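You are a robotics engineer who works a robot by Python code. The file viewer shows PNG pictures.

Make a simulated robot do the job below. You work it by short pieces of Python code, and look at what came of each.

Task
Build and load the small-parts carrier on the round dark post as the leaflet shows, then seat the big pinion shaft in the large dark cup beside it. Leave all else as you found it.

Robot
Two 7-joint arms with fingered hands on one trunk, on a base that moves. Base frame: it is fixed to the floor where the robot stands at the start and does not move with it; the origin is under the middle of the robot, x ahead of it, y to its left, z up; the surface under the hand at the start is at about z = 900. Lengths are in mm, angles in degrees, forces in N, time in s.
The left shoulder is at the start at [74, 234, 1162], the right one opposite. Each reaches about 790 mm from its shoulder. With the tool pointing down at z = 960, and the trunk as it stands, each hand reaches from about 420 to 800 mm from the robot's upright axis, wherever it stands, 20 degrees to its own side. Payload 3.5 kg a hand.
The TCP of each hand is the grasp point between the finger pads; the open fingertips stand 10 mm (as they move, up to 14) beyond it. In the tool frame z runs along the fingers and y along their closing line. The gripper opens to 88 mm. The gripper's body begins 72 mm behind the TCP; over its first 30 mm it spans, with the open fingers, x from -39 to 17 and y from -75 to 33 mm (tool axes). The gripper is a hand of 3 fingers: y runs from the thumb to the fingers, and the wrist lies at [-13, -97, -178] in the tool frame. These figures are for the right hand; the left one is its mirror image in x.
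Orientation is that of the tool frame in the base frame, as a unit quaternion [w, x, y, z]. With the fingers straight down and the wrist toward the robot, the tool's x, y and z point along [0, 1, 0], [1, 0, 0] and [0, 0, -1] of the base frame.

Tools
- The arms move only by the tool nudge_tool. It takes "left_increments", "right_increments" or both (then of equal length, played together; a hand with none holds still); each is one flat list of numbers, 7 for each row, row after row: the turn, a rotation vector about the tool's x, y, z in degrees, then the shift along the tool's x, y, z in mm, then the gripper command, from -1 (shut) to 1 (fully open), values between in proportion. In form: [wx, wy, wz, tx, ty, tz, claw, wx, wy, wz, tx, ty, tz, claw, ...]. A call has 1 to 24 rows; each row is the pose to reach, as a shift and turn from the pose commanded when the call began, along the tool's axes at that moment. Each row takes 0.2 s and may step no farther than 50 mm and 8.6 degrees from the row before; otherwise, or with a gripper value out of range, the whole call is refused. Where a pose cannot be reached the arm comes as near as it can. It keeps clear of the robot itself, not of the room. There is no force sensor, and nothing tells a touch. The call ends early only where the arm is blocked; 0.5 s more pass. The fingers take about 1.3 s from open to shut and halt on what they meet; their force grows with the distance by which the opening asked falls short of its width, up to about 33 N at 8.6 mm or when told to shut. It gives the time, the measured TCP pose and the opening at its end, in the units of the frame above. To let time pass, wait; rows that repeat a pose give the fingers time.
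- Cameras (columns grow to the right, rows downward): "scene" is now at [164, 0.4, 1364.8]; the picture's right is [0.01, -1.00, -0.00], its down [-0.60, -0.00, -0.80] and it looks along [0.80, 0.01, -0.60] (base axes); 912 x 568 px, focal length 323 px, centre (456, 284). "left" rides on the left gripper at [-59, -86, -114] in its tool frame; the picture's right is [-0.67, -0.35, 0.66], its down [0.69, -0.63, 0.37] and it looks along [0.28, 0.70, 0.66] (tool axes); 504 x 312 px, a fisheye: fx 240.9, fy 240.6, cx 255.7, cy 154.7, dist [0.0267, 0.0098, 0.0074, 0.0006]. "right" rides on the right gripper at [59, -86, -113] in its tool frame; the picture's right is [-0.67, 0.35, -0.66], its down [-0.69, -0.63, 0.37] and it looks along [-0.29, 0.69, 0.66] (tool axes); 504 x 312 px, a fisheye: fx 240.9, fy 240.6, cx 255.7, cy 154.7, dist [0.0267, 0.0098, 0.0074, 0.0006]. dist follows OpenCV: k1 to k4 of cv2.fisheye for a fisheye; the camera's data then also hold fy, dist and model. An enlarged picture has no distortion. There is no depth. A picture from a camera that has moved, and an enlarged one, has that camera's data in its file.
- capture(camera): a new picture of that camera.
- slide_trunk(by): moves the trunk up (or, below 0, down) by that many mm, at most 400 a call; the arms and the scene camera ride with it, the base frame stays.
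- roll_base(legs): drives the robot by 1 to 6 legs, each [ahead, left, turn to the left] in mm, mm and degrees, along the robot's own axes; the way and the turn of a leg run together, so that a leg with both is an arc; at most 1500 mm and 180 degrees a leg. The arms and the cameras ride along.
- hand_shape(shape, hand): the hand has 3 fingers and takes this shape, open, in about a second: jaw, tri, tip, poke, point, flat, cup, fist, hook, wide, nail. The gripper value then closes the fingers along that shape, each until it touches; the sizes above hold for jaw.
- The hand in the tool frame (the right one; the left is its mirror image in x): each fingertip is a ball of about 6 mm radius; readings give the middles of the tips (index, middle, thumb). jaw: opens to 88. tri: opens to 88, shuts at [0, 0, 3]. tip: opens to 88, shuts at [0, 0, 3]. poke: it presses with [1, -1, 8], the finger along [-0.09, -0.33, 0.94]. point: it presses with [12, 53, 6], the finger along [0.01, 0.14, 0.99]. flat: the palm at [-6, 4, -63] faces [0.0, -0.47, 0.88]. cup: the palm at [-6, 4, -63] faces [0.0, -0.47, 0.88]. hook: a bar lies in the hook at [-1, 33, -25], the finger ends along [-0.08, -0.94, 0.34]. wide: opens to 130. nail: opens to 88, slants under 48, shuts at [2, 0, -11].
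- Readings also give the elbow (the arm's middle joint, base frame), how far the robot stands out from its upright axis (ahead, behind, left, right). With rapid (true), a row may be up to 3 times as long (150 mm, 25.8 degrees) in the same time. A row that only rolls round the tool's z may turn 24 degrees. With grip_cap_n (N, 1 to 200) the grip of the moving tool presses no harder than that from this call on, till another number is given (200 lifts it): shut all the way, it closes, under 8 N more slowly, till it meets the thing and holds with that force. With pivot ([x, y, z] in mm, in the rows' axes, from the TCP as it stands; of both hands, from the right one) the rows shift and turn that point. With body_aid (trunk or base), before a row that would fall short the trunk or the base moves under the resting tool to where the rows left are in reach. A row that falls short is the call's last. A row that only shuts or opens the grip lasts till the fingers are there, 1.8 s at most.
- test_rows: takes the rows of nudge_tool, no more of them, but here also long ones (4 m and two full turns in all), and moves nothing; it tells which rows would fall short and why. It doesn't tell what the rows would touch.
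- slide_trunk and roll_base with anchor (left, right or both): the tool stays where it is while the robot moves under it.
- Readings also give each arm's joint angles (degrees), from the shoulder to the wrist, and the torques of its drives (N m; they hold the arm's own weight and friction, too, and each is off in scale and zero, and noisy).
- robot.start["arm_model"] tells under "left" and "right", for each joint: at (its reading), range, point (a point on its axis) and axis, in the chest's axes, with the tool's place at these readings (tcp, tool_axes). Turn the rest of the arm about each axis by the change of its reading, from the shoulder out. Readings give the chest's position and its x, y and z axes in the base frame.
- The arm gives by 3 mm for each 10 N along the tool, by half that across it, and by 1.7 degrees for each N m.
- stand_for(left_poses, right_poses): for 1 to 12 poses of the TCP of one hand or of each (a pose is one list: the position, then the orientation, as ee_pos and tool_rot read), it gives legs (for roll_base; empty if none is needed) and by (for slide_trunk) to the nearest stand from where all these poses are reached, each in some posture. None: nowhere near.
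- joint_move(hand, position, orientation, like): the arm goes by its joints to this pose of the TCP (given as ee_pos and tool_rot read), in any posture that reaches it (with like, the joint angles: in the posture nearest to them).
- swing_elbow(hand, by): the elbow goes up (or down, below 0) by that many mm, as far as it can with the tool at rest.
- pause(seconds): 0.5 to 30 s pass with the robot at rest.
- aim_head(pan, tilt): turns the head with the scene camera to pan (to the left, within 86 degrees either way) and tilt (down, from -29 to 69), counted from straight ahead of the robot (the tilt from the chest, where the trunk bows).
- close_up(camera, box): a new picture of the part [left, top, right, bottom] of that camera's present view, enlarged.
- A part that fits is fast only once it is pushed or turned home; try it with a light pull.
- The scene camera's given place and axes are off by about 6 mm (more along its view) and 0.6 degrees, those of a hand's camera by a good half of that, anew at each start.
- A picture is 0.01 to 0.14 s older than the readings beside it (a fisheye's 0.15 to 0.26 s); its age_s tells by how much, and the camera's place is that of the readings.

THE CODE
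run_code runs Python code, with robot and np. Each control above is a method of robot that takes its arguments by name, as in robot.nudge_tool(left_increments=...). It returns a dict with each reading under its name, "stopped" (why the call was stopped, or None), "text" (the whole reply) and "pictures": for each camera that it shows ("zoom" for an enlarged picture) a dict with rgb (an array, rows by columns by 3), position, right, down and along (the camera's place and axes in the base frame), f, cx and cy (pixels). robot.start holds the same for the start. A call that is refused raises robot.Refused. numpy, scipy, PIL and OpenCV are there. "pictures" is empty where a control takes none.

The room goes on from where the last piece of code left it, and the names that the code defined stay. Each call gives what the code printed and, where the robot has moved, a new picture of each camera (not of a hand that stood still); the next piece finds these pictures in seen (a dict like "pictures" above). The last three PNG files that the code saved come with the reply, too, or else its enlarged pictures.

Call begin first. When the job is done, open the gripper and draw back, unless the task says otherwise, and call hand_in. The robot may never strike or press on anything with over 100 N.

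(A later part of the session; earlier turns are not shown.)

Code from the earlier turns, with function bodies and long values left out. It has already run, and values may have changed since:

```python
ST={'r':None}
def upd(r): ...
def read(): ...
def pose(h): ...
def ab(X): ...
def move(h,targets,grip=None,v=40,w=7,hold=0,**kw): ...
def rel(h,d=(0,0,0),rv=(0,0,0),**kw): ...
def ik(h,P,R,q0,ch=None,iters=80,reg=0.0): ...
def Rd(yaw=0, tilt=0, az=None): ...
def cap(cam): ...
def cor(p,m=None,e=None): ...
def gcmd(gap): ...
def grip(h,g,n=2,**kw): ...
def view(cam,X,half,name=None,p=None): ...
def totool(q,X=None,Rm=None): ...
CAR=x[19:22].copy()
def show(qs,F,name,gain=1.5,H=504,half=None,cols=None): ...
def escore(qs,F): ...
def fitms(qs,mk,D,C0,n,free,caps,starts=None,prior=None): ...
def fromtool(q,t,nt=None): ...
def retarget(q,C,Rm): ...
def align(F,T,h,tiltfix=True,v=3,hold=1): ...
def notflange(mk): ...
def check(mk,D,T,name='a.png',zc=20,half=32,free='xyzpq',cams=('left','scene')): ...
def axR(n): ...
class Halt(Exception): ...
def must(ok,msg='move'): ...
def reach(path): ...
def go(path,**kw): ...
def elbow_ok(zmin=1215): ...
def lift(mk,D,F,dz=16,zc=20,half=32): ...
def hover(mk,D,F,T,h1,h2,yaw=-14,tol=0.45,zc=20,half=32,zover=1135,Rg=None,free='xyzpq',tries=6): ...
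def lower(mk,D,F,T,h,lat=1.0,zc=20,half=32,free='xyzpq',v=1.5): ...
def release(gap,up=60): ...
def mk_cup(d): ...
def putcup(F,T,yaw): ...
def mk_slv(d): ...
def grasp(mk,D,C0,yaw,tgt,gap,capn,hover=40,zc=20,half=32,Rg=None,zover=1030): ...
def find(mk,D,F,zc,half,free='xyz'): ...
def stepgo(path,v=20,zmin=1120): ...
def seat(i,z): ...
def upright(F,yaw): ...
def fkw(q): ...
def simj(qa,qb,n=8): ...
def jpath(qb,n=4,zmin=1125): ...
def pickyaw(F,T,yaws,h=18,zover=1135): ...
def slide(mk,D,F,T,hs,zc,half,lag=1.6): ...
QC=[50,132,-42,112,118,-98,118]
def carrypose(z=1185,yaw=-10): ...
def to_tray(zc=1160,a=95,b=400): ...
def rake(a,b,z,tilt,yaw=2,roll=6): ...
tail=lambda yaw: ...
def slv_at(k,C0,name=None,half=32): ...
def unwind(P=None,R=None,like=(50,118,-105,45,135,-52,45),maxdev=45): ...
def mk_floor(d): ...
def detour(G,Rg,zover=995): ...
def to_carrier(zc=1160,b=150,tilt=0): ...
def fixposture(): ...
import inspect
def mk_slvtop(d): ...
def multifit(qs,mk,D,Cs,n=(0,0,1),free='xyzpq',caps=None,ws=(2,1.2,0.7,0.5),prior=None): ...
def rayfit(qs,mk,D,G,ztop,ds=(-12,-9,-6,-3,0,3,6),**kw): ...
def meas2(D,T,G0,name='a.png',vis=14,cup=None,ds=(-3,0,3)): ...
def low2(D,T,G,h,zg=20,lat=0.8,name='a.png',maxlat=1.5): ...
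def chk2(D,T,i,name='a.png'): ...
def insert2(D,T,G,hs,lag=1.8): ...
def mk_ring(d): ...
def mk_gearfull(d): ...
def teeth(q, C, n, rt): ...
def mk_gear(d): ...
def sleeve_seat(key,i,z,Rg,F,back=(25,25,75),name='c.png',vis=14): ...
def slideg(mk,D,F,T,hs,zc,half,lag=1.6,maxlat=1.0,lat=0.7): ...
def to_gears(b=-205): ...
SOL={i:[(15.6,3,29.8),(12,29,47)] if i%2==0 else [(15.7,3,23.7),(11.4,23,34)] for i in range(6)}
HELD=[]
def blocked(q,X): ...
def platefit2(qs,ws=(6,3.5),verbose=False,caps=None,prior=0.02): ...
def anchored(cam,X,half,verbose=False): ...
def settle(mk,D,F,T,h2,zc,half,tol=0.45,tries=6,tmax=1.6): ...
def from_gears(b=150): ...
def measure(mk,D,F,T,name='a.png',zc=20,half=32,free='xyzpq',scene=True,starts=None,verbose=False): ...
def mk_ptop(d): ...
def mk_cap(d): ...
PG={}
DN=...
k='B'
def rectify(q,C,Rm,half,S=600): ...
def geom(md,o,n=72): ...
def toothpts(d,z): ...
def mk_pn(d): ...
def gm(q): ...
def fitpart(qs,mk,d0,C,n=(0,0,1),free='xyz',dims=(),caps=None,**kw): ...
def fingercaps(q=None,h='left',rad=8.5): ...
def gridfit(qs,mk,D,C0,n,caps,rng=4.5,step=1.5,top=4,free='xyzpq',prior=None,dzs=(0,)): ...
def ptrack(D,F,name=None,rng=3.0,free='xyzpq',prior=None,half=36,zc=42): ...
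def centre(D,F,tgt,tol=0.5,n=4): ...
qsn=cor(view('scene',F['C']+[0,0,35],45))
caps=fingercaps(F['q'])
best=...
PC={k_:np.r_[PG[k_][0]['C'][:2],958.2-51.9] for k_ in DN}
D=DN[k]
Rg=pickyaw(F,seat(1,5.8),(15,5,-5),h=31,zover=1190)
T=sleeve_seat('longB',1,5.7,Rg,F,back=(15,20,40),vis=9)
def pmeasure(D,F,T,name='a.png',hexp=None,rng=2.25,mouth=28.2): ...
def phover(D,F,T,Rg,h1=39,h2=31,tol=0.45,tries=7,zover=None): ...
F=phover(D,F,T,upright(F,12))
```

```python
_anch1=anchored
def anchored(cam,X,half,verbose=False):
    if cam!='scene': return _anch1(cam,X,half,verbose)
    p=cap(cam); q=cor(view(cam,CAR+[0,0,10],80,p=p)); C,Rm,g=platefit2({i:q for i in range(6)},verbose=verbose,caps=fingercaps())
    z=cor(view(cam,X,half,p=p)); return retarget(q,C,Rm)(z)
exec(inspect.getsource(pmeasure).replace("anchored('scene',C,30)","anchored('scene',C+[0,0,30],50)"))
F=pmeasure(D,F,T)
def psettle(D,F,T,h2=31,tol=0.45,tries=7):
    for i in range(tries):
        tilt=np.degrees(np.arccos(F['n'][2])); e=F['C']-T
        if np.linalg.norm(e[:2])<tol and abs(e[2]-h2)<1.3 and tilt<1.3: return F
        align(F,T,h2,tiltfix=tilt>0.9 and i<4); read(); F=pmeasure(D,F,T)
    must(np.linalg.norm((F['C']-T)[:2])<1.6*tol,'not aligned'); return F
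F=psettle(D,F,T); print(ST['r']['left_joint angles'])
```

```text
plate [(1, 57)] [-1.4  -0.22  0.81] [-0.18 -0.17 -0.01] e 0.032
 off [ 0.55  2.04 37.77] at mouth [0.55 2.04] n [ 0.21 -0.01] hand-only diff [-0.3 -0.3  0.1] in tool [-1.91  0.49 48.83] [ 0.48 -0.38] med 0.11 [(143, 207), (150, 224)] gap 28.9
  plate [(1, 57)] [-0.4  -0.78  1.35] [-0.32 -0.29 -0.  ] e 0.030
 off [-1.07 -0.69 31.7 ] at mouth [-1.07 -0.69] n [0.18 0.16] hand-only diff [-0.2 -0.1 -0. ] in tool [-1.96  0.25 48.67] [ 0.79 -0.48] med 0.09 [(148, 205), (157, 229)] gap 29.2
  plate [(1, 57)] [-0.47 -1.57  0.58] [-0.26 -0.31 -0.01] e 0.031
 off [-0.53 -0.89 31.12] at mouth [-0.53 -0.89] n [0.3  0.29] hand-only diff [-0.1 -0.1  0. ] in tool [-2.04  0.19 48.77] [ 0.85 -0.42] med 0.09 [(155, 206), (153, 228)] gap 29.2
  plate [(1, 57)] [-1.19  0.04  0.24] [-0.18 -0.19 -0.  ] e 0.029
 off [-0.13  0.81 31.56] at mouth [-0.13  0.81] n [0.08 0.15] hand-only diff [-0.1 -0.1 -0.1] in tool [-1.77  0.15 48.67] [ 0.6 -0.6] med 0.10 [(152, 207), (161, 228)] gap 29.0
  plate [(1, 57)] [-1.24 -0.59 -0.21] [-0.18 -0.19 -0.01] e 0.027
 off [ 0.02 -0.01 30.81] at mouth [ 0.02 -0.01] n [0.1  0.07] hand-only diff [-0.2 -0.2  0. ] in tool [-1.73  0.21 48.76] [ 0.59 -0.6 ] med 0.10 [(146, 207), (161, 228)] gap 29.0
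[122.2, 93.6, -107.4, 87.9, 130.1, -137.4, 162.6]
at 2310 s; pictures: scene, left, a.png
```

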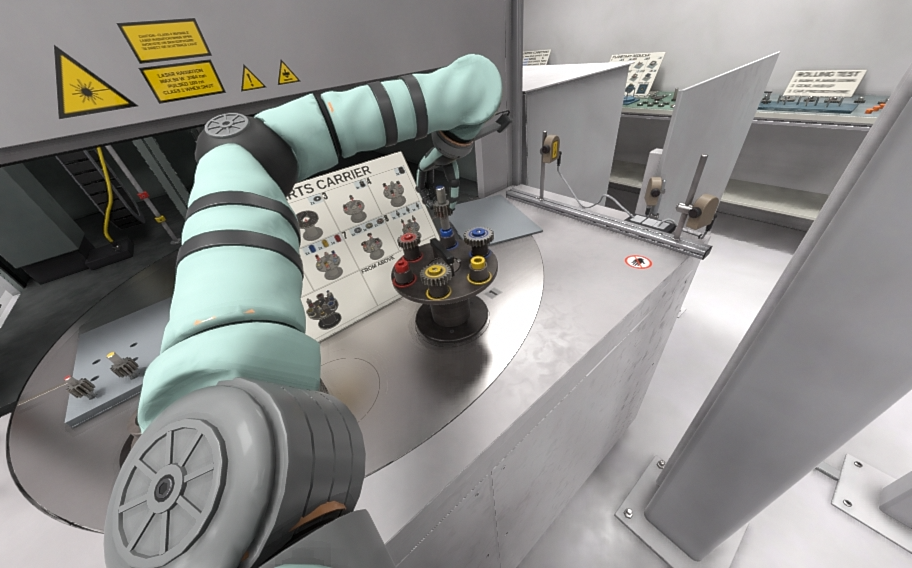

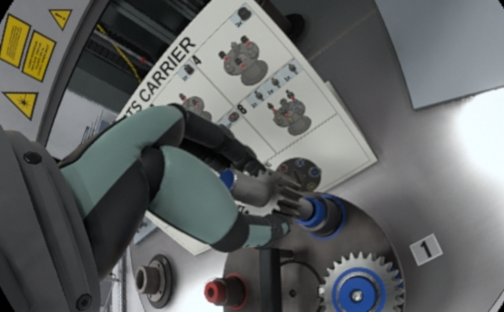

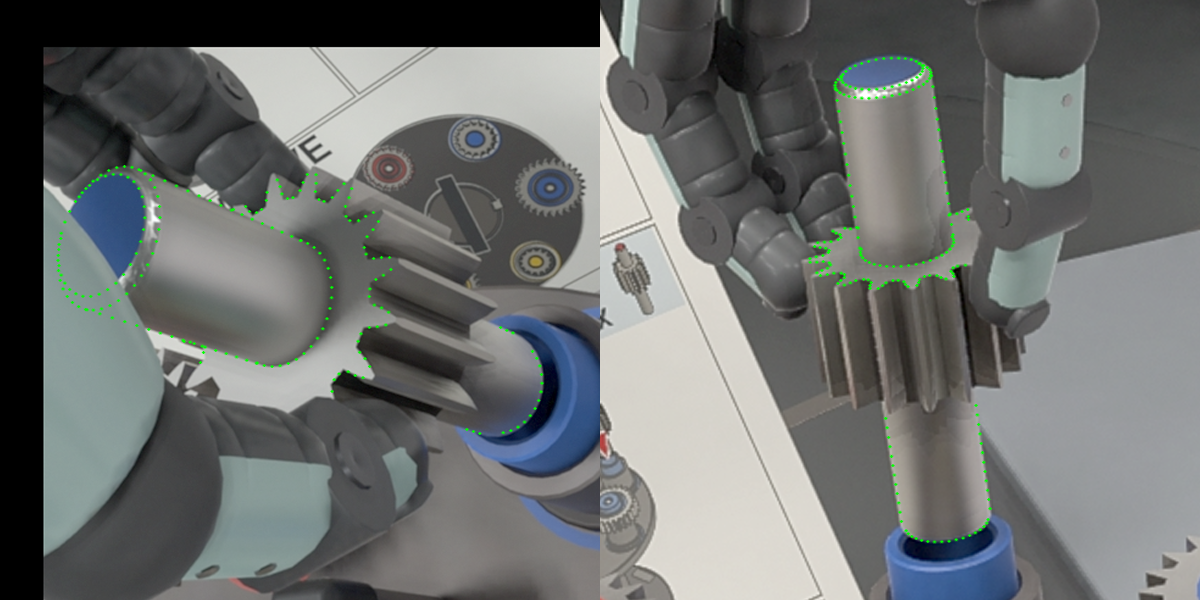

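```python
def pslide(D,F,T,hs,lag=1.6):
    for h in hs:
        t0=F['t'].copy(); e=F['C']-T; eg=e+F['n']*(43 if e[2]<27 else 0); d=-0.7*eg[:2]; n_=np.linalg.norm(d)
        if n_>1: d/=n_
        rel('left',(d[0],d[1],h-e[2]),v=1.5,hold=1); read(); F=pmeasure(D,F,T,hexp=h)
        must((F['C']-T)[2]<max(h,0)+lag or abs(F['t'][2]-t0[2])<0.7,'held up'); must(np.degrees(np.arccos(F['n'][2]))<3.5,'tilted')
    return F
def pcheck(D,T,i,name='b.png'):
    d=dict(D,hid=99); qs=[anchored('left',T+[0,0,55],38),anchored('scene',T+[0,0,40],50)]
    G=gridfit(qs,mk_pn,d,T,(0,0,1),fingercaps(qs[0]),rng=1.5,top=3,dzs=(-1,0,1,2))
    print('pinion off',ab(G['C']-T),'n',np.degrees(ab(G['n'])[:2]),G['inl'],'cap at +%.1f'%((G['C']-CAR)[2]+51.9+D['Lu'])); show(qs,G,name,H=600); return G
F=pslide(D,F,T,(25,19,12,5,0.3))
must((F['C']-T)[2]<1.5,'not down')
SOL[1]+=[(18,35,58),(8.2,58,88)]
release(2*D['rt']+13,55); G=pcheck(D,T,1)
```

```text
plate [(1, 57)] [-1.63 -1.31  0.85] [-0.13 -0.28 -0.01] e 0.027
 off [ 0.59  1.16 25.07] at mouth [0.57 1.21] n [-0.24  0.85] hand-only diff [-0.2 -0.2 -0.1] in tool [-2.33  0.18 48.59] [ 1.28 -0.68] med 0.10 [(138, 183), (143, 206)] gap 29.0
  plate [(1, 56)] [-0.52 -0.38  2.34] [-0.06 -0.25 -0.  ] e 0.031
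 off [ 0.01  0.72 18.89] at mouth [-0.03  0.7 ] n [-0.22 -0.1 ] hand-only diff [-0.1 -0.2 -0.2] in tool [-1.48  0.35 48.63] [ 0.33 -0.83] med 0.10 [(136, 189), (144, 205)] gap 29.0
  plate [(1, 56)] [-1.85  0.02  1.73] [ 0.09 -0.26 -0.01] e 0.033
 off [ 0.4   0.26 11.36] at mouth [0.37 0.3 ] n [-0.1   0.14] hand-only diff [ 0.1  0.1 -0.4] in tool [-1.7   0.04 48.39] [ 0.39 -0.77] med 0.09 [(140, 189), (146, 195)] gap 29.0
  plate [(1, 57)] [-1.07 -0.09  0.13] [ 0.13 -0.2  -0.  ] e 0.034
 off [-0.06  0.47  5.77] at mouth [-0.08  0.53] n [-0.05  0.14] hand-only diff [-0.  -0.1 -0.1] in tool [-1.6   0.16 48.68] [ 0.41 -0.7 ] med 0.08 [(137, 187), (137, 186)] gap 29.0
  plate [(1, 57)] [-0.85 -0.86  0.84] [-0.15 -0.46 -0.01] e 0.027
 off [-0.01 -0.23 -0.02] at mouth [ 0.1 -0.6] n [ 0.23 -0.76] hand-only diff [-0.1  0.1  0. ] in tool [-0.96  0.33 48.83] [-0.29 -0.83] med 0.08 [(143, 193), (138, 189)] gap 29.0
  plate [(1, 55), (2, 18)] [-0.79 -0.42  1.27] [-0.43 -0.03 -0.45] e 0.024
pinion off [-0.13  0.03 -0.07] n [ 0.13 -0.33] [(210, 227), (161, 221)] cap at +87.5
at 2369 s; pictures: scene, left, a.png, b.png
```

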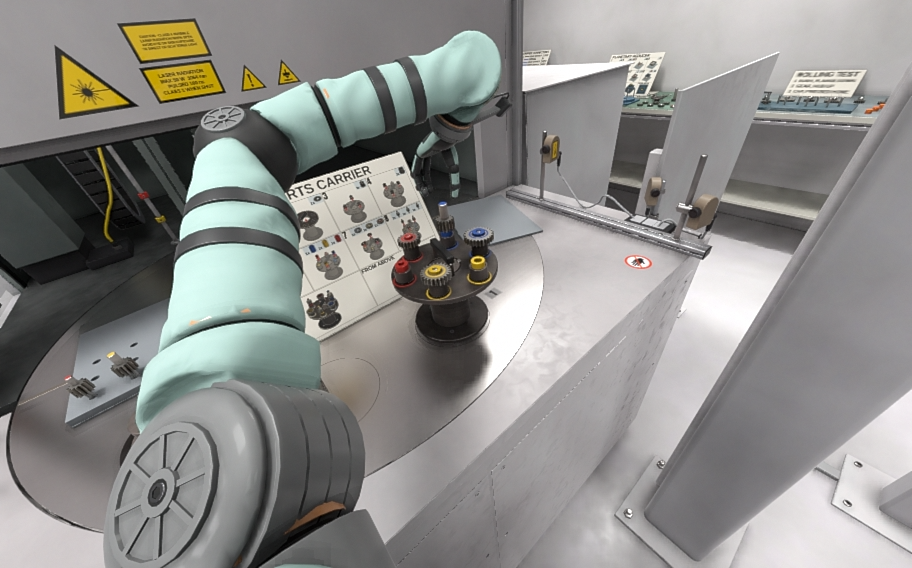

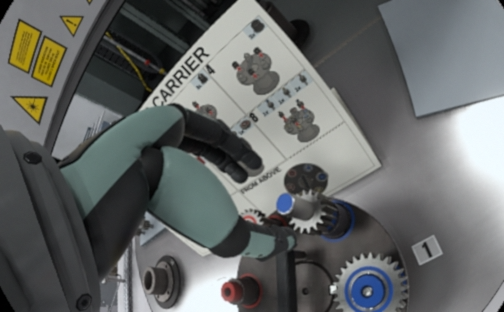

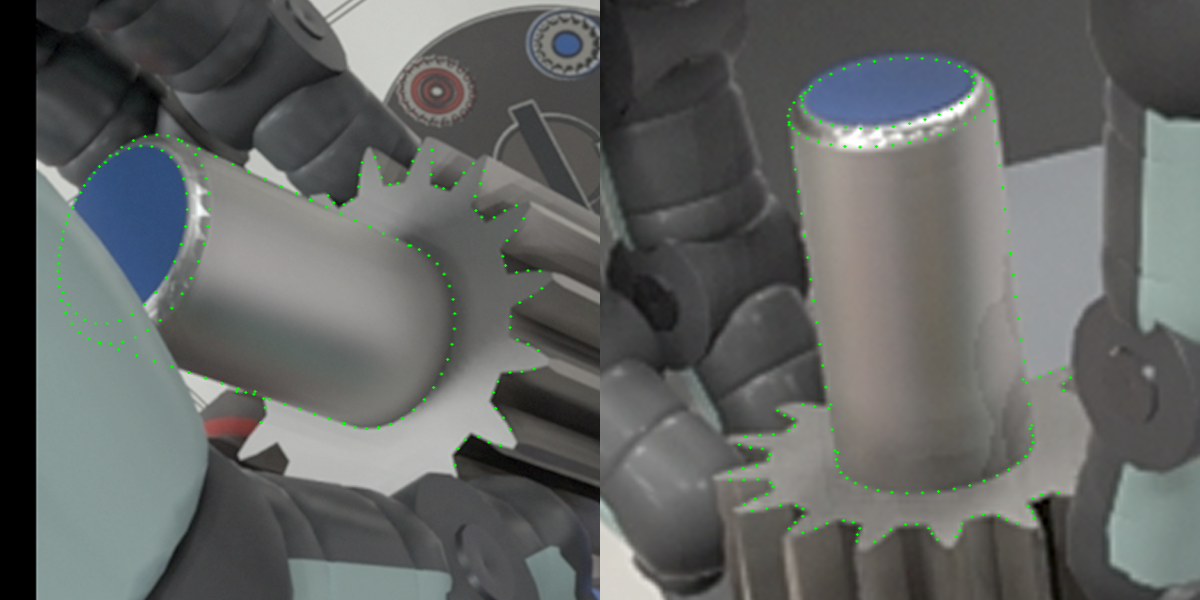

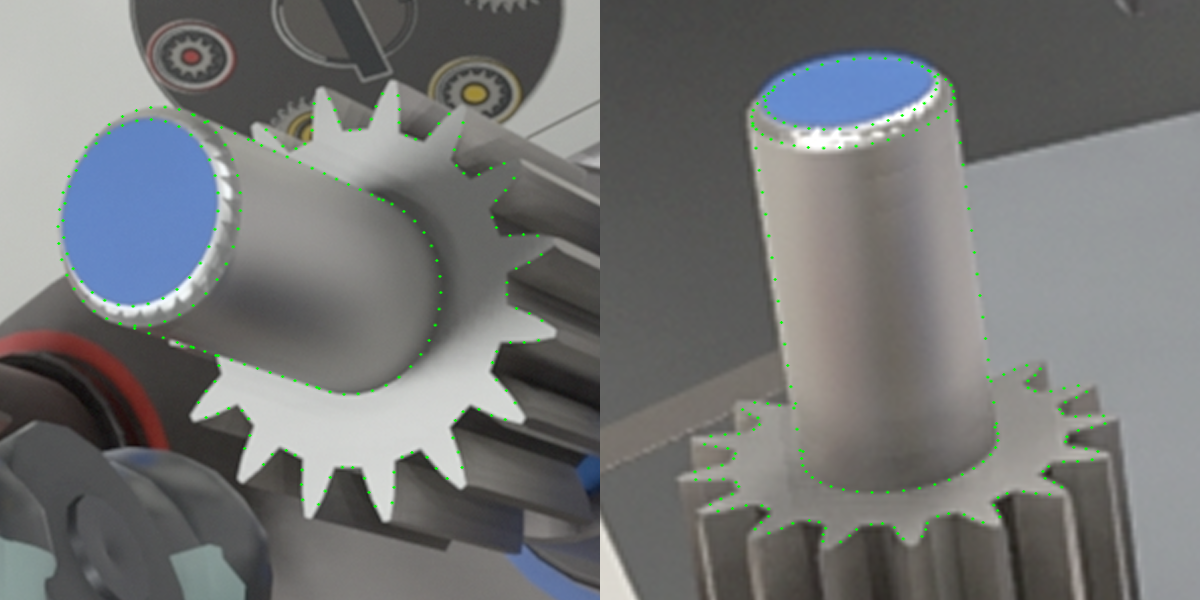

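```python
def fixposture(z=1205):
    q=ST['r']['left_joint angles']
    if q[1]<112 or q[0]>85 or q[0]<-15:
        P,R=pose('left'); go((np.r_[P[:2],z],R),v=20)
        qb,e=ik('left',*carrypose(z),QC); jpath(qb,zmin=z-35); read()
def pgrasp(k,yaw=-5,x=0.5):
    D=dict(DN[k],hid=99); Rg=Rd(yaw); tgt=np.array([x,-0.7,46.0]); G=PC[k]-Rg@tgt; up=D['Lu']+22
    must(reach([(np.r_[G[:2],1030],Rg),(G,Rg)]),'reach')
    go([(np.r_[G[:2],1030],Rg),(G+[0,0,up],Rg)],grip=gcmd(2*D['rt']+14),v=20,hold=1); read()
    P,R=pose('left'); F=ptrack(D,dict(t=R.T@(PC[k]-P),nt=R.T@[0,0,1.]),free='xyz',rng=3.75,zc=55); must(F['inl'][0][0]>0.6*F['inl'][0][1],'locate')
    for left in (14,0):
        P,R=pose('left'); e=R@(F['t']-tgt)+[0,0,left]
        must(move('left',[(P+[e[0],e[1],0],R),(P+e,R)],v=8,hold=1)); read()
        F['t']=F['t']-R.T@e; F=ptrack(D,F,free='xyz'); must(F['inl'][0][0]>0.55*F['inl'][0][1],'lost')
    F=centre(D,F,tgt)
    grip('left',-1,n=3,grip_cap_n=8); read(); F=ptrack(D,F,'a.png',rng=4.5); print(ST['r']['left_fingertips'],ST['r']['left_joint angles']); return F
to_tray(zc=1195,a=80,b=450); robot.aim_head(pan=65,tilt=28); read()
k='Y'; F=pgrasp(k)
```

```text
[ 650. -168. 1184.] [111.4, 121.6, -77.5, 103.3, 135.0, -145.0, 137.4] []
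[ 658. -156. 1189.] [87.6, 125.6, -58.3, 101.1, 134.7, -135.0, 130.2] []
[ 655. -160. 1196.] [64.4, 130.3, -42.2, 101.2, 131.9, -121.5, 122.5] []
[ 637. -187. 1210.] [51.4, 129.0, -28.1, 101.2, 130.1, -120.1, 121.0] []
drive [] now a,b [ 80.25 458.18] -104.6 t 2383.9
[75.1, 135.4, -95.2, 81.4, 106.2, -60.3, 68.4] [ 575.85  479.38 1274.7 ]
part [857.64 283.24 907.13] n [-0.01 -0.06] in tool [ 0.21 -2.87 92.58] at grip [ 0.04 -2.77 49.68] [-0.23  0.12] med 0.04 [(177, 189)] gap 45.6
part [857.5  282.61 906.98] n [ 0.07 -0.  ] in tool [ 0.72 -0.64 61.05] at grip [ 0.56 -0.55 18.15] [-0.23  0.12] med 0.04 [(172, 189)] gap 45.6
part [858.07 283.76 906.01] n [ 0.02 -0.  ] in tool [ 0.82 -1.96 46.48] at grip [ 0.66 -1.87  3.59] [-0.23  0.12] med 0.06 [(139, 175)] gap 45.6
part [857.52 283.5  906.23] n [ 0.01 -0.02] in tool [ 0.69 -0.04 45.62] at grip [0.52 0.05 2.72] [-0.23  0.12] med 0.06 [(140, 178)] gap 45.6
part [857.57 283.54 906.2 ] n [ 0.01 -0.02] in tool [ 0.31 -0.27 45.84] at grip [ 0.15 -0.18  2.94] [-0.23  0.12] med 0.06 [(146, 179)] gap 45.6
part [857.39 282.6  906.82] n [-0.9   1.03] in tool [ 0.2  -0.76 45.46] at grip [ 0.79 -1.37  2.56] [ 0.78 -0.81] med 0.05 [(122, 160)] gap 21.7
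[[-6.3, 16.0, 4.5], [10.3, 16.0, 3.3], [-0.2, -19.2, 3.0]] [71.9, 134.6, -109.3, 92.0, 89.3, -43.2, 85.6]
at 2416 s; pictures: scene, right, left, a.png
```

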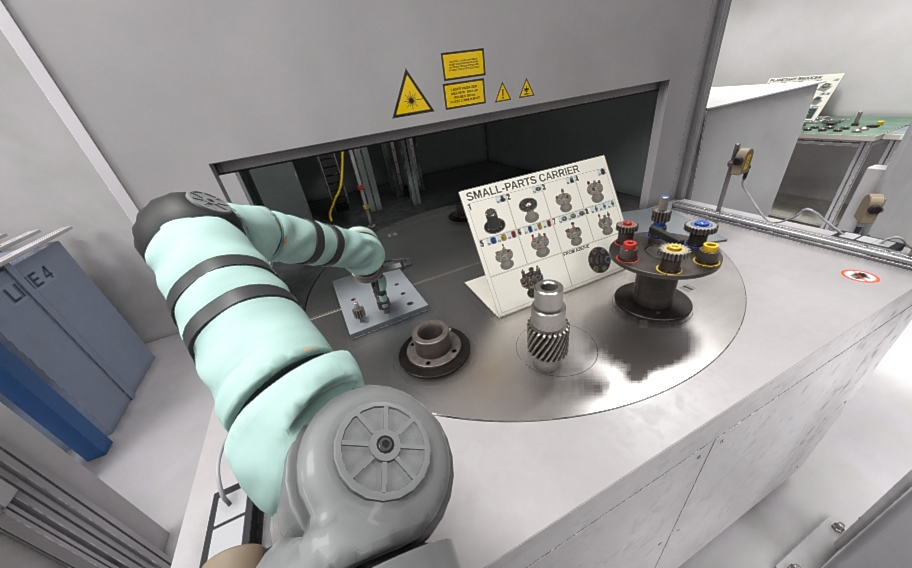

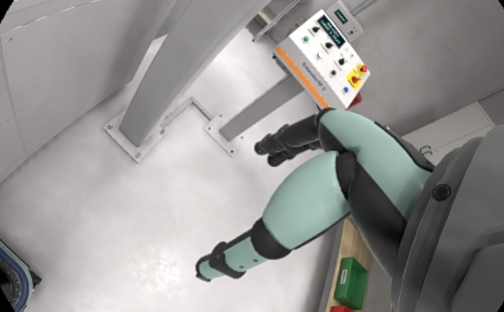

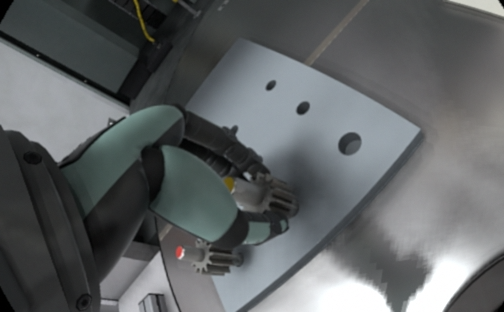

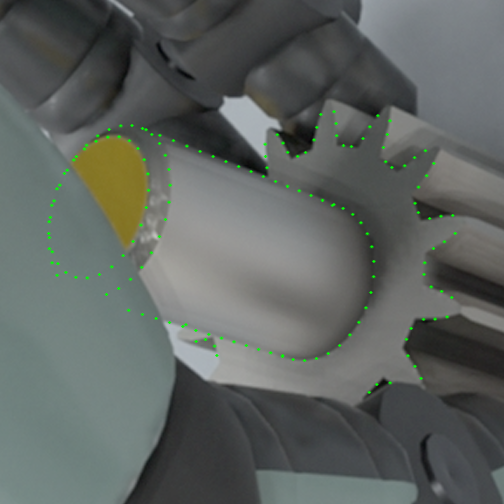

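```python
def plift(k,F):
    D=dict(DN[k],hid=99)
    for dz in (7,8,12):
        t0=F['t'].copy(); rel('left',(0,0,dz),v=2,hold=1); read(); F=ptrack(D,F,'a.png'); must(np.linalg.norm(F['t']-t0)<4,'slipped')
    F=ptrack(DN[k],F,'b.png'); return F
F=plift(k,F); D=DN[k]
to_carrier(zc=1195,b=165); F=ptrack(D,F,'a.png')
Rg=pickyaw(F,seat(5,5.8),(0,-8,-15),h=31,zover=1190)
T=sleeve_seat('longY',5,5.7,Rg,F,back=(15,20,45),vis=9); T[2]=CAR[2]+5.8; print(ST['r']['left_joint angles'])
```

```text
part [859.18 281.98 913.87] n [-0.09  2.26] in tool [-0.36 -1.2  45.4 ] at grip [ 1.2  -1.29  2.52] [ 2.08 -0.12] med 0.06 [(114, 144)] gap 23.5
part [856.91 283.05 921.15] n [-0.59  0.05] in tool [ 0.66 -0.9  46.11] at grip [ 0.51 -1.25  3.21] [-0.21 -0.46] med 0.06 [(128, 166)] gap 20.5
part [857.27 282.35 932.56] n [-0.91  2.11] in tool [-0.58 -0.69 45.56] at grip [ 0.79 -1.42  2.69] [ 1.83 -0.99] med 0.06 [(119, 151)] gap 22.4
part [857.38 282.3  932.61] n [-1.04  2.13] in tool [-0.62 -0.56 45.51] at grip [ 0.76 -1.4   2.64] [ 1.84 -1.12] med 0.06 [(140, 171)] gap 22.4
[ 854.  282. 1006.] elbow [ 563.  496. 1280.] [72.4, 139.6, -100.7, 92.6, 97.2, -53.0, 80.0]
[ 856.  249. 1046.] elbow [ 570.  485. 1281.] [73.0, 137.3, -92.7, 87.8, 104.5, -60.2, 72.0]
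[ 850.  222. 1074.] elbow [ 574.  470. 1285.] [71.5, 135.5, -85.5, 86.4, 106.5, -67.0, 75.0]
[ 752.  179. 1107.] elbow [ 561.  481. 1299.] [67.6, 138.3, -69.5, 104.6, 108.9, -83.8, 97.2]
[ 679.  129. 1192.] elbow [ 565.  439. 1313.] [57.5, 131.8, -39.1, 101.8, 125.6, -111.9, 113.3]
drive [] now a,b [ 64.32 159.07] -105.1 t 2447.7
part [ 658.99 -169.62 1146.93] n [ 0.05 -0.98] in tool [ 1.23 -0.57 46.18] at grip [ 0.62 -0.45  3.29] [-0.81  0.15] med 0.06 [(141, 183)] gap 21.5
yaw 0
sleeve at [0.32 0.17 0.1 ] [(192, 212), (175, 211)] hand only [0.37 0.2  0.  ]
[-2.7, 139.1, 19.0, 104.5, 143.1, -117.8, 154.5]
at 2464 s; pictures: scene, right, left, b.png, a.png, c.png
```

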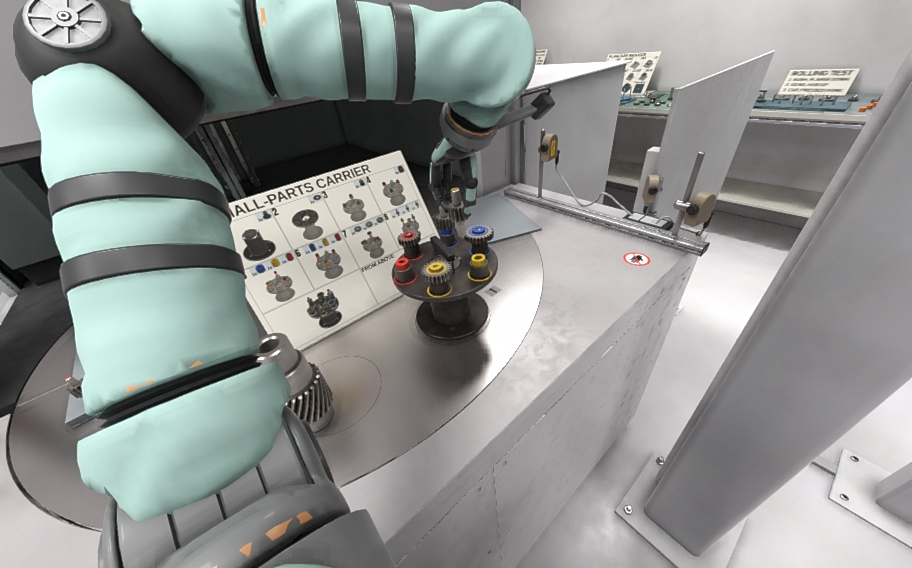

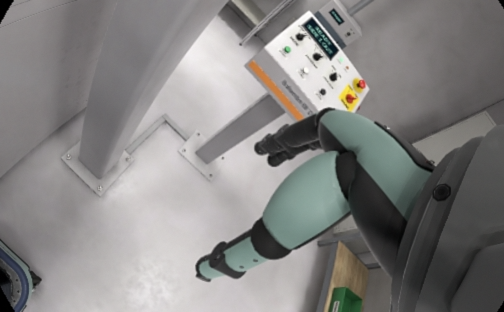

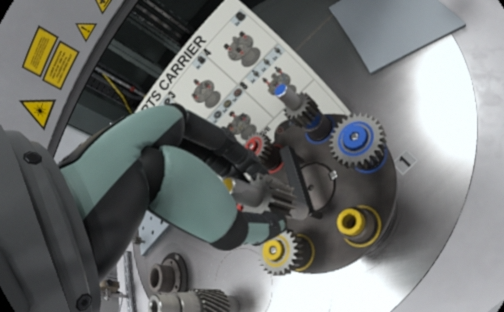

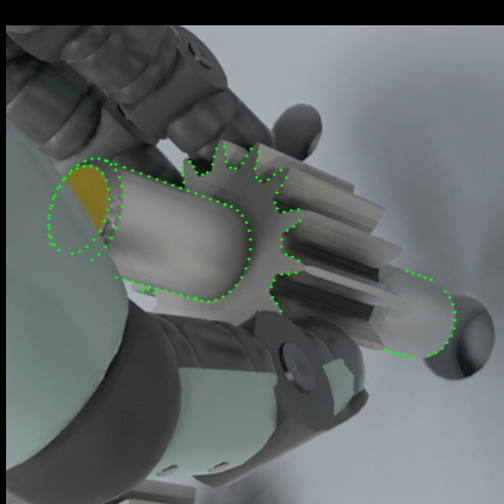

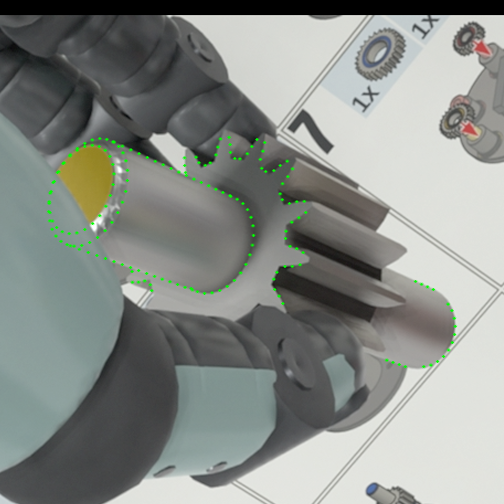

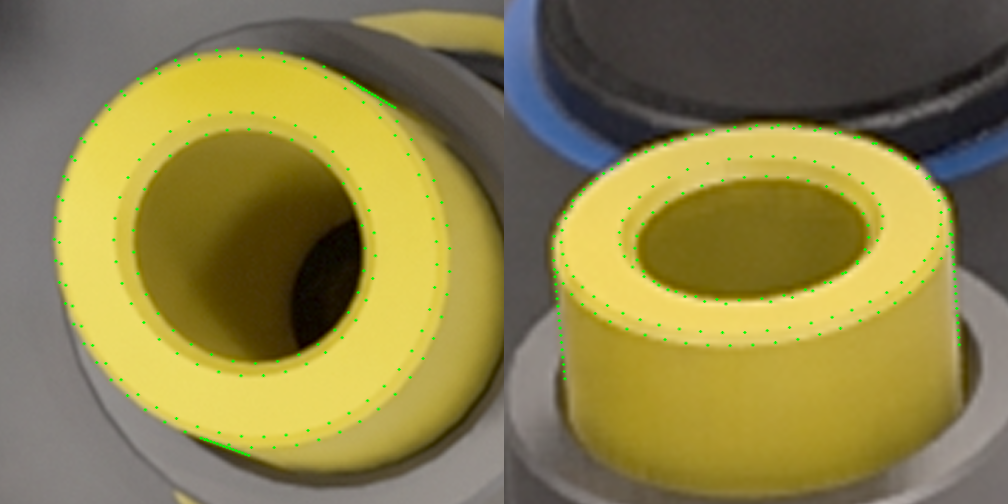

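```python
F=ptrack(D,F); F=phover(D,F,T,upright(F,-2)); print(ST['r']['left_joint angles'])
```

```text
part [ 495.96 -251.68 1113.19] n [0.27 0.98] in tool [ 0.68 -1.55 45.54] at grip [ 0.85 -1.4   2.64] [0.24 0.2 ] med 0.12 [(96, 189)] gap 24.1
 off [ 2.46 -0.76 37.27] at mouth [ 2.46 -0.76] n [-0.54  1.65] hand-only diff [-0.5 -0.3  1. ] in tool [-0.1  -0.33 46.76] [ 1.59 -0.07] med 0.11 [(137, 187), (152, 206)] gap 23.6
 off [-1.25  0.57 31.24] at mouth [-1.25  0.57] n [ 0.75 -0.13] hand-only diff [ 0.5 -1.6  0.3] in tool [ 0.72 -1.03 46.41] [0.98 0.47] med 0.10 [(94, 185), (163, 207)] gap 21.9
 off [ 0.08 -0.95 30.93] at mouth [ 0.08 -0.95] n [0.76 0.26] hand-only diff [-0.5 -0.3  0.4] in tool [-0.87 -0.98 46.48] [1.36 0.5 ] med 0.12 [(101, 187), (129, 199)] gap 22.5
 off [ 0.1  -0.77 30.51] at mouth [ 0.1  -0.77] n [0.58 0.27] hand-only diff [0.5 0.4 0. ] in tool [-1.1  -1.23 46.27] [1.37 0.23] med 0.10 [(126, 190), (79, 201)] gap 20.9
Traceback (most recent call last):
  File "code178", line 2, in <module>
    F=ptrack(D,F); F=phover(D,F,T,upright(F,-2)); print(ST['r']['left_joint angles'])
                     ~~~~~~^^^^^^^^^^^^^^^^^^^^^
  File "code173", line 20, in phover
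    align(F,T,h2,tiltfix=tilt>0.9 and i<4); read(); F=pmeasure(D,F,T)
                                                      ~~~~~~~~^^^^^^^
  File "code72", line 7, in must
    if not ok: raise Halt(msg)
               ^^^^^^^^^^^^^^^
Halt: poor fit
at 2505 s; pictures: scene, left, a.png
```

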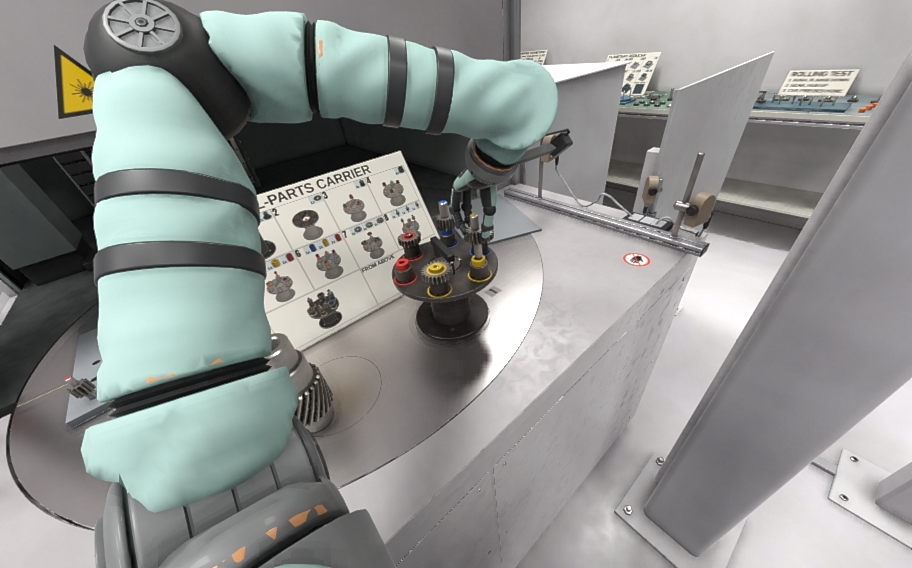

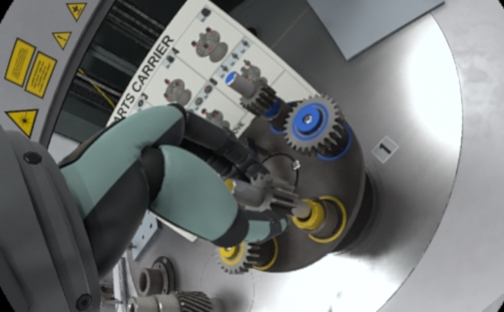

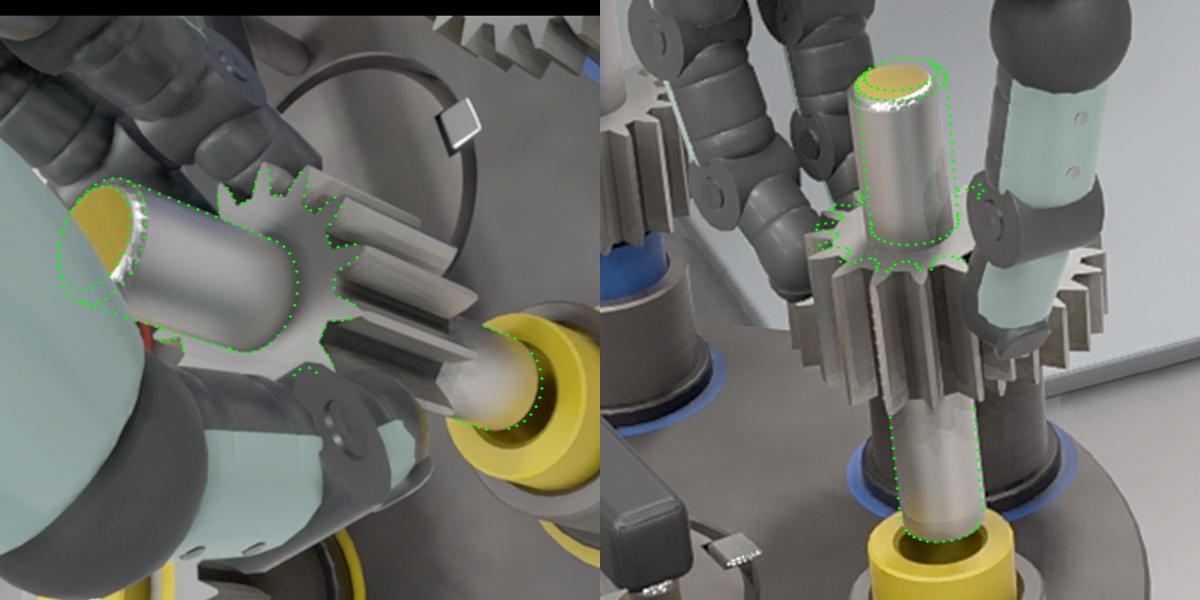

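```python
rel('left',(0,0,3),v=2,hold=1); read()
def watch(D,F,n=5):
    for i in range(n):
        upd(robot.pause(seconds=0.5)); F=ptrack(D,F,rng=2.25); print('     ',ST['r']['left_fingertips'])
    return F
F=watch(D,F)
```

```text
part [ 483.72 -270.57 1073.1 ] n [0.67 1.11] in tool [-1.27 -1.18 45.94] at grip [ 0.62 -0.86  3.08] [2.53 0.42] med 0.05 [(137, 180)] gap 22.5
      [[-5.2, 16.0, 3.4], [10.3, 16.9, 2.5], [0.2, -18.9, 2.0]]
part [ 483.62 -270.98 1073.04] n [0.83 1.15] in tool [-1.69 -1.27 46.  ] at grip [ 0.24 -0.83  3.14] [2.59 0.58] med 0.05 [(143, 184)] gap 23.1
      [[-5.2, 16.0, 3.4], [10.3, 15.7, 3.7], [-1.4, -19.3, 1.9]]
part [ 483.79 -270.61 1073.  ] n [0.09 0.52] in tool [-1.28 -1.01 46.05] at grip [ 0.16 -1.11  3.17] [ 1.92 -0.14] med 0.05 [(141, 186)] gap 23.1
      [[-5.2, 16.0, 3.4], [10.3, 15.7, 3.7], [-1.4, -19.3, 1.9]]
part [ 483.88 -270.63 1073.05] n [-0.08  0.51] in tool [-1.34 -1.02 46.  ] at grip [ 0.09 -1.25  3.13] [ 1.91 -0.3 ] med 0.06 [(141, 185)] gap 23.4
      [[-5.2, 16.0, 3.4], [8.9, 15.8, 3.0], [-1.4, -19.3, 1.9]]
part [ 483.95 -270.61 1073.03] n [-0.1  0.5] in tool [-1.31 -0.94 46.02] at grip [ 0.11 -1.19  3.15] [ 1.9  -0.32] med 0.05 [(142, 185)] gap 23.4
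      [[-5.2, 16.0, 3.4], [8.9, 15.8, 3.0], [-1.4, -19.3, 1.9]]
at 2523 s; pictures: scene, left, 3231_zoom.png, 3234_zoom.png, 3237_zoom.png
```

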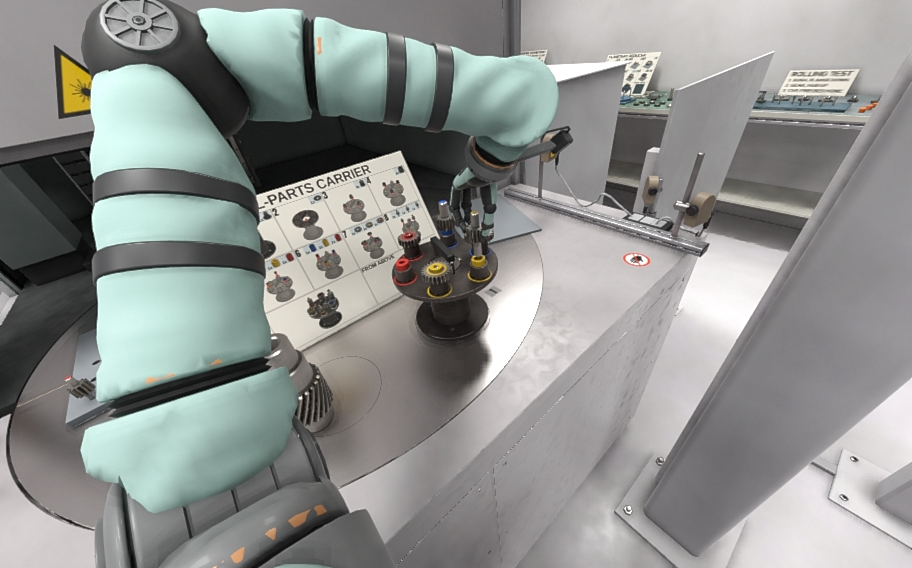

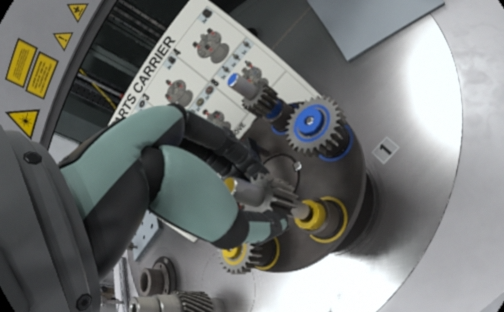

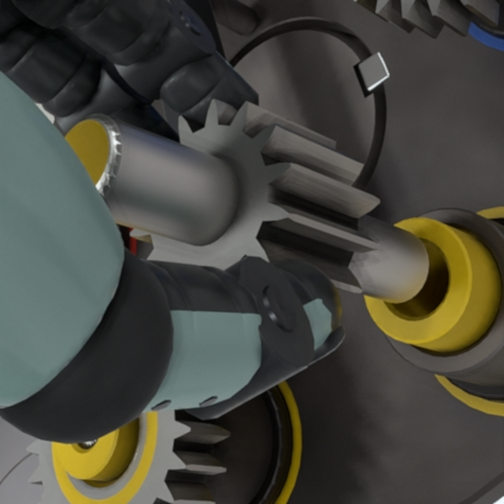

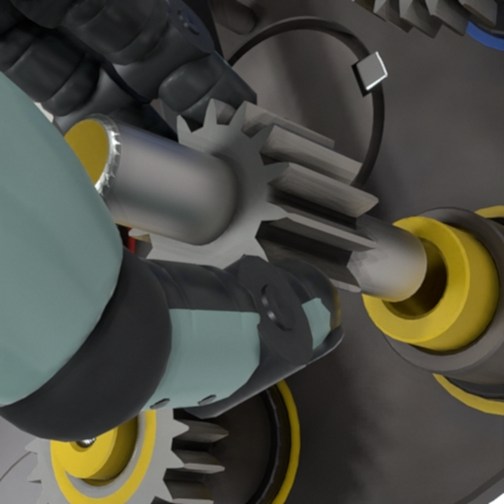

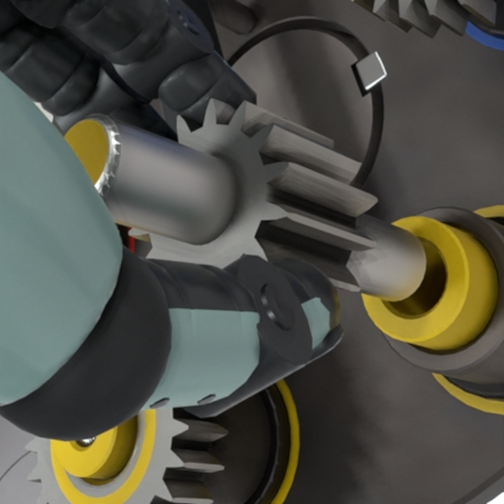

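```python
_pm=pmeasure
def pmeasure(D,F,T,**kw):
    for i in range(3):
        try: return _pm(D,F,T,**kw)
        except Halt: upd(robot.pause(seconds=0.8))
    raise Halt('poor fit')
F=pmeasure(D,F,T); F=psettle(D,F,T,tol=0.5)
F=pslide(D,F,T,(25,19))
```

```text
off [ 0.84 -0.82 32.62] at mouth [ 0.84 -0.82] n [0.31 0.82] hand-only diff [-0.6 -0.3  1. ] in tool [-0.98 -0.37 47.04] [2.18 0.06] med 0.12 [(132, 185), (152, 206)] gap 23.4
 off [-0.69  0.89 32.21] at mouth [-0.69  0.89] n [0.51 0.49] hand-only diff [ 0.4 -1.5  0.2] in tool [-0.1  -1.01 46.5 ] [1.41 0.25] med 0.10 [(103, 186), (146, 201)] gap 21.5
 off [ 0.21 -0.16 30.83] at mouth [ 0.21 -0.16] n [1.02 0.41] hand-only diff [-0.3 -0.3  0.5] in tool [-0.34 -0.9  46.83] [1.53 0.66] med 0.08 [(140, 184), (160, 201)] gap 21.0
 off [ 0.17 -0.23 24.55] at mouth [ 0.19 -0.21] n [0.36 0.26] hand-only diff [-0.7 -0.3  0.7] in tool [-0.28 -0.63 47.  ] [1.25 0.03] med 0.12 [(92, 171), (142, 185)] gap 21.0
 off [-0.12 -0.03 18.23] at mouth [-0.06 -0.02] n [0.34 0.06] hand-only diff [-1.1 -0.9  0.3] in tool [ 0.07 -0.65 46.79] [0.95 0.1 ] med 0.10 [(108, 165), (148, 189)] gap 21.5
at 2570 s; pictures: scene, left, a.png
```

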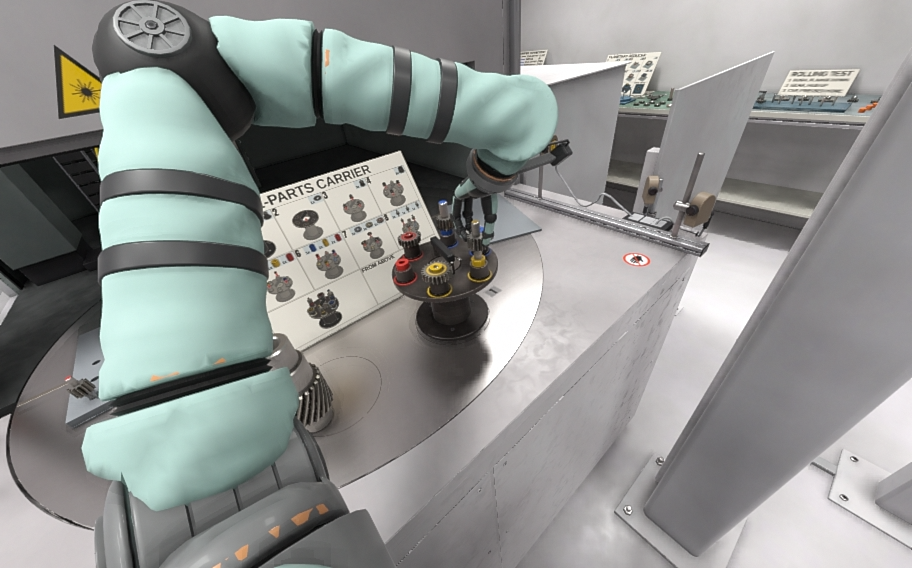

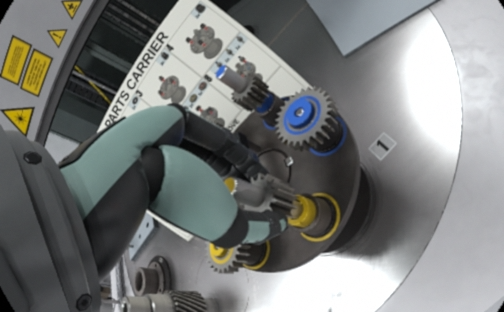

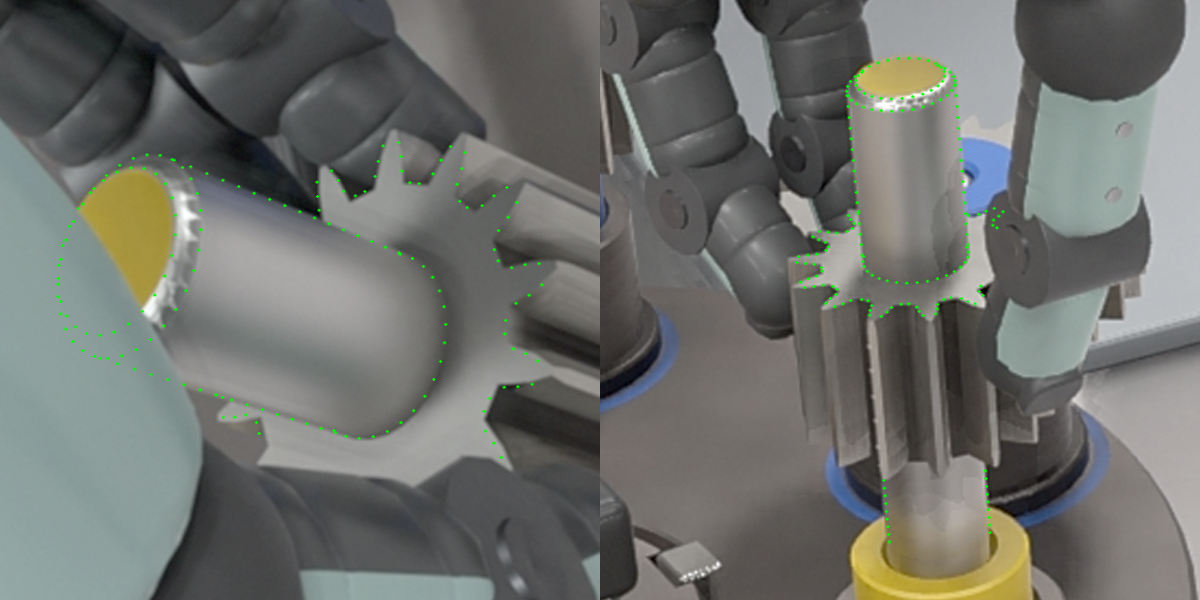

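```python
F=pslide(D,F,T,(12,5,0.3))
must((F['C']-T)[2]<1.5,'not down')
SOL[5]+=[(16,35,58),(6.8,58,82)]
release(2*D['rt']+13,55); G=pcheck(D,T,5,'c.png'); must(abs((G['C']-T)[2])<1,'height')
to_tray(zc=1195,a=80,b=490); robot.aim_head(pan=65,tilt=28); read()
k='R'; F=pgrasp(k)
```

```text
off [-0.27 -0.12 12.26] at mouth [ 0.09 -0.09] n [1.31 0.11] hand-only diff [-0.3 -0.1  0.6] in tool [-0.13 -1.4  46.91] [1.21 1.  ] med 0.10 [(118, 164), (147, 177)] gap 22.2
 off [ 0.24 -1.11  5.73] at mouth [ 0.11 -0.59] n [-0.33  1.33] hand-only diff [-1.   0.2  0.7] in tool [-1.43 -0.27 46.93] [ 2.32 -0.61] med 0.12 [(79, 162), (130, 170)] gap 22.8
 off [-0.23 -0.39  5.91] at mouth [-0.14 -0.03] n [0.22 0.93] hand-only diff [-0.6 -0.8  0.4] in tool [-0.71 -0.79 46.74] [ 1.95 -0.05] med 0.09 [(108, 157), (142, 171)] gap 22.0
  plate [(0, 46), (5, 56)] [ 0.31 -0.29  1.13] [ 0.48 -0.05 -0.31] e 0.034
 off [-1.12  1.34  0.51] at mouth [-0.82  1.04] n [ 0.62 -0.6 ] hand-only diff [ 0.4 -1.2  0.1] in tool [ 0.79 -1.41 46.3 ] [0.39 0.64] med 0.12 [(95, 166), (120, 167)] gap 22.2
pinion off [-0.48  0.22  0.18] n [0.23 0.02] [(174, 197), (150, 195)] cap at +81.7
drive [] now a,b [ 81.34 485.8 ] -104.8 t 2629.8
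[78.5, 136.9, -96.3, 81.1, 105.9, -62.0, 67.3] [ 569.96  519.52 1268.2 ]
part [855.5  344.55 905.92] n [-0.1   0.12] in tool [ 0.03 -0.36 83.78] at grip [ 0.1  -0.31 40.88] [0.09 0.07] med 0.06 [(156, 168)] gap 42.0
part [855.88 345.7  905.58] n [-0.08  0.03] in tool [ 0.31 -1.08 60.68] at grip [ 0.38 -1.03 17.78] [0.09 0.07] med 0.07 [(153, 174)] gap 42.0
part [856.58 343.87 906.4 ] n [-0.09  0.02] in tool [ 0.31 -0.46 45.  ] at grip [ 0.38 -0.41  2.1 ] [0.09 0.07] med 0.07 [(143, 164)] gap 42.0
part [856.66 344.64 906.85] n [-3.72 -4.98] in tool [ 1.04 -0.58 44.57] at grip [-2.87 -2.9   1.91] [-5.21 -3.1 ] med 0.07 [(145, 167)] gap 17.4
[[-5.4, 12.8, 4.5], [9.6, 12.0, 2.9], [1.0, -18.8, 2.1]] [79.1, 139.6, -114.5, 93.2, 87.2, -44.4, 82.2]
at 2653 s; pictures: scene, right, left, c.png, a.png
```

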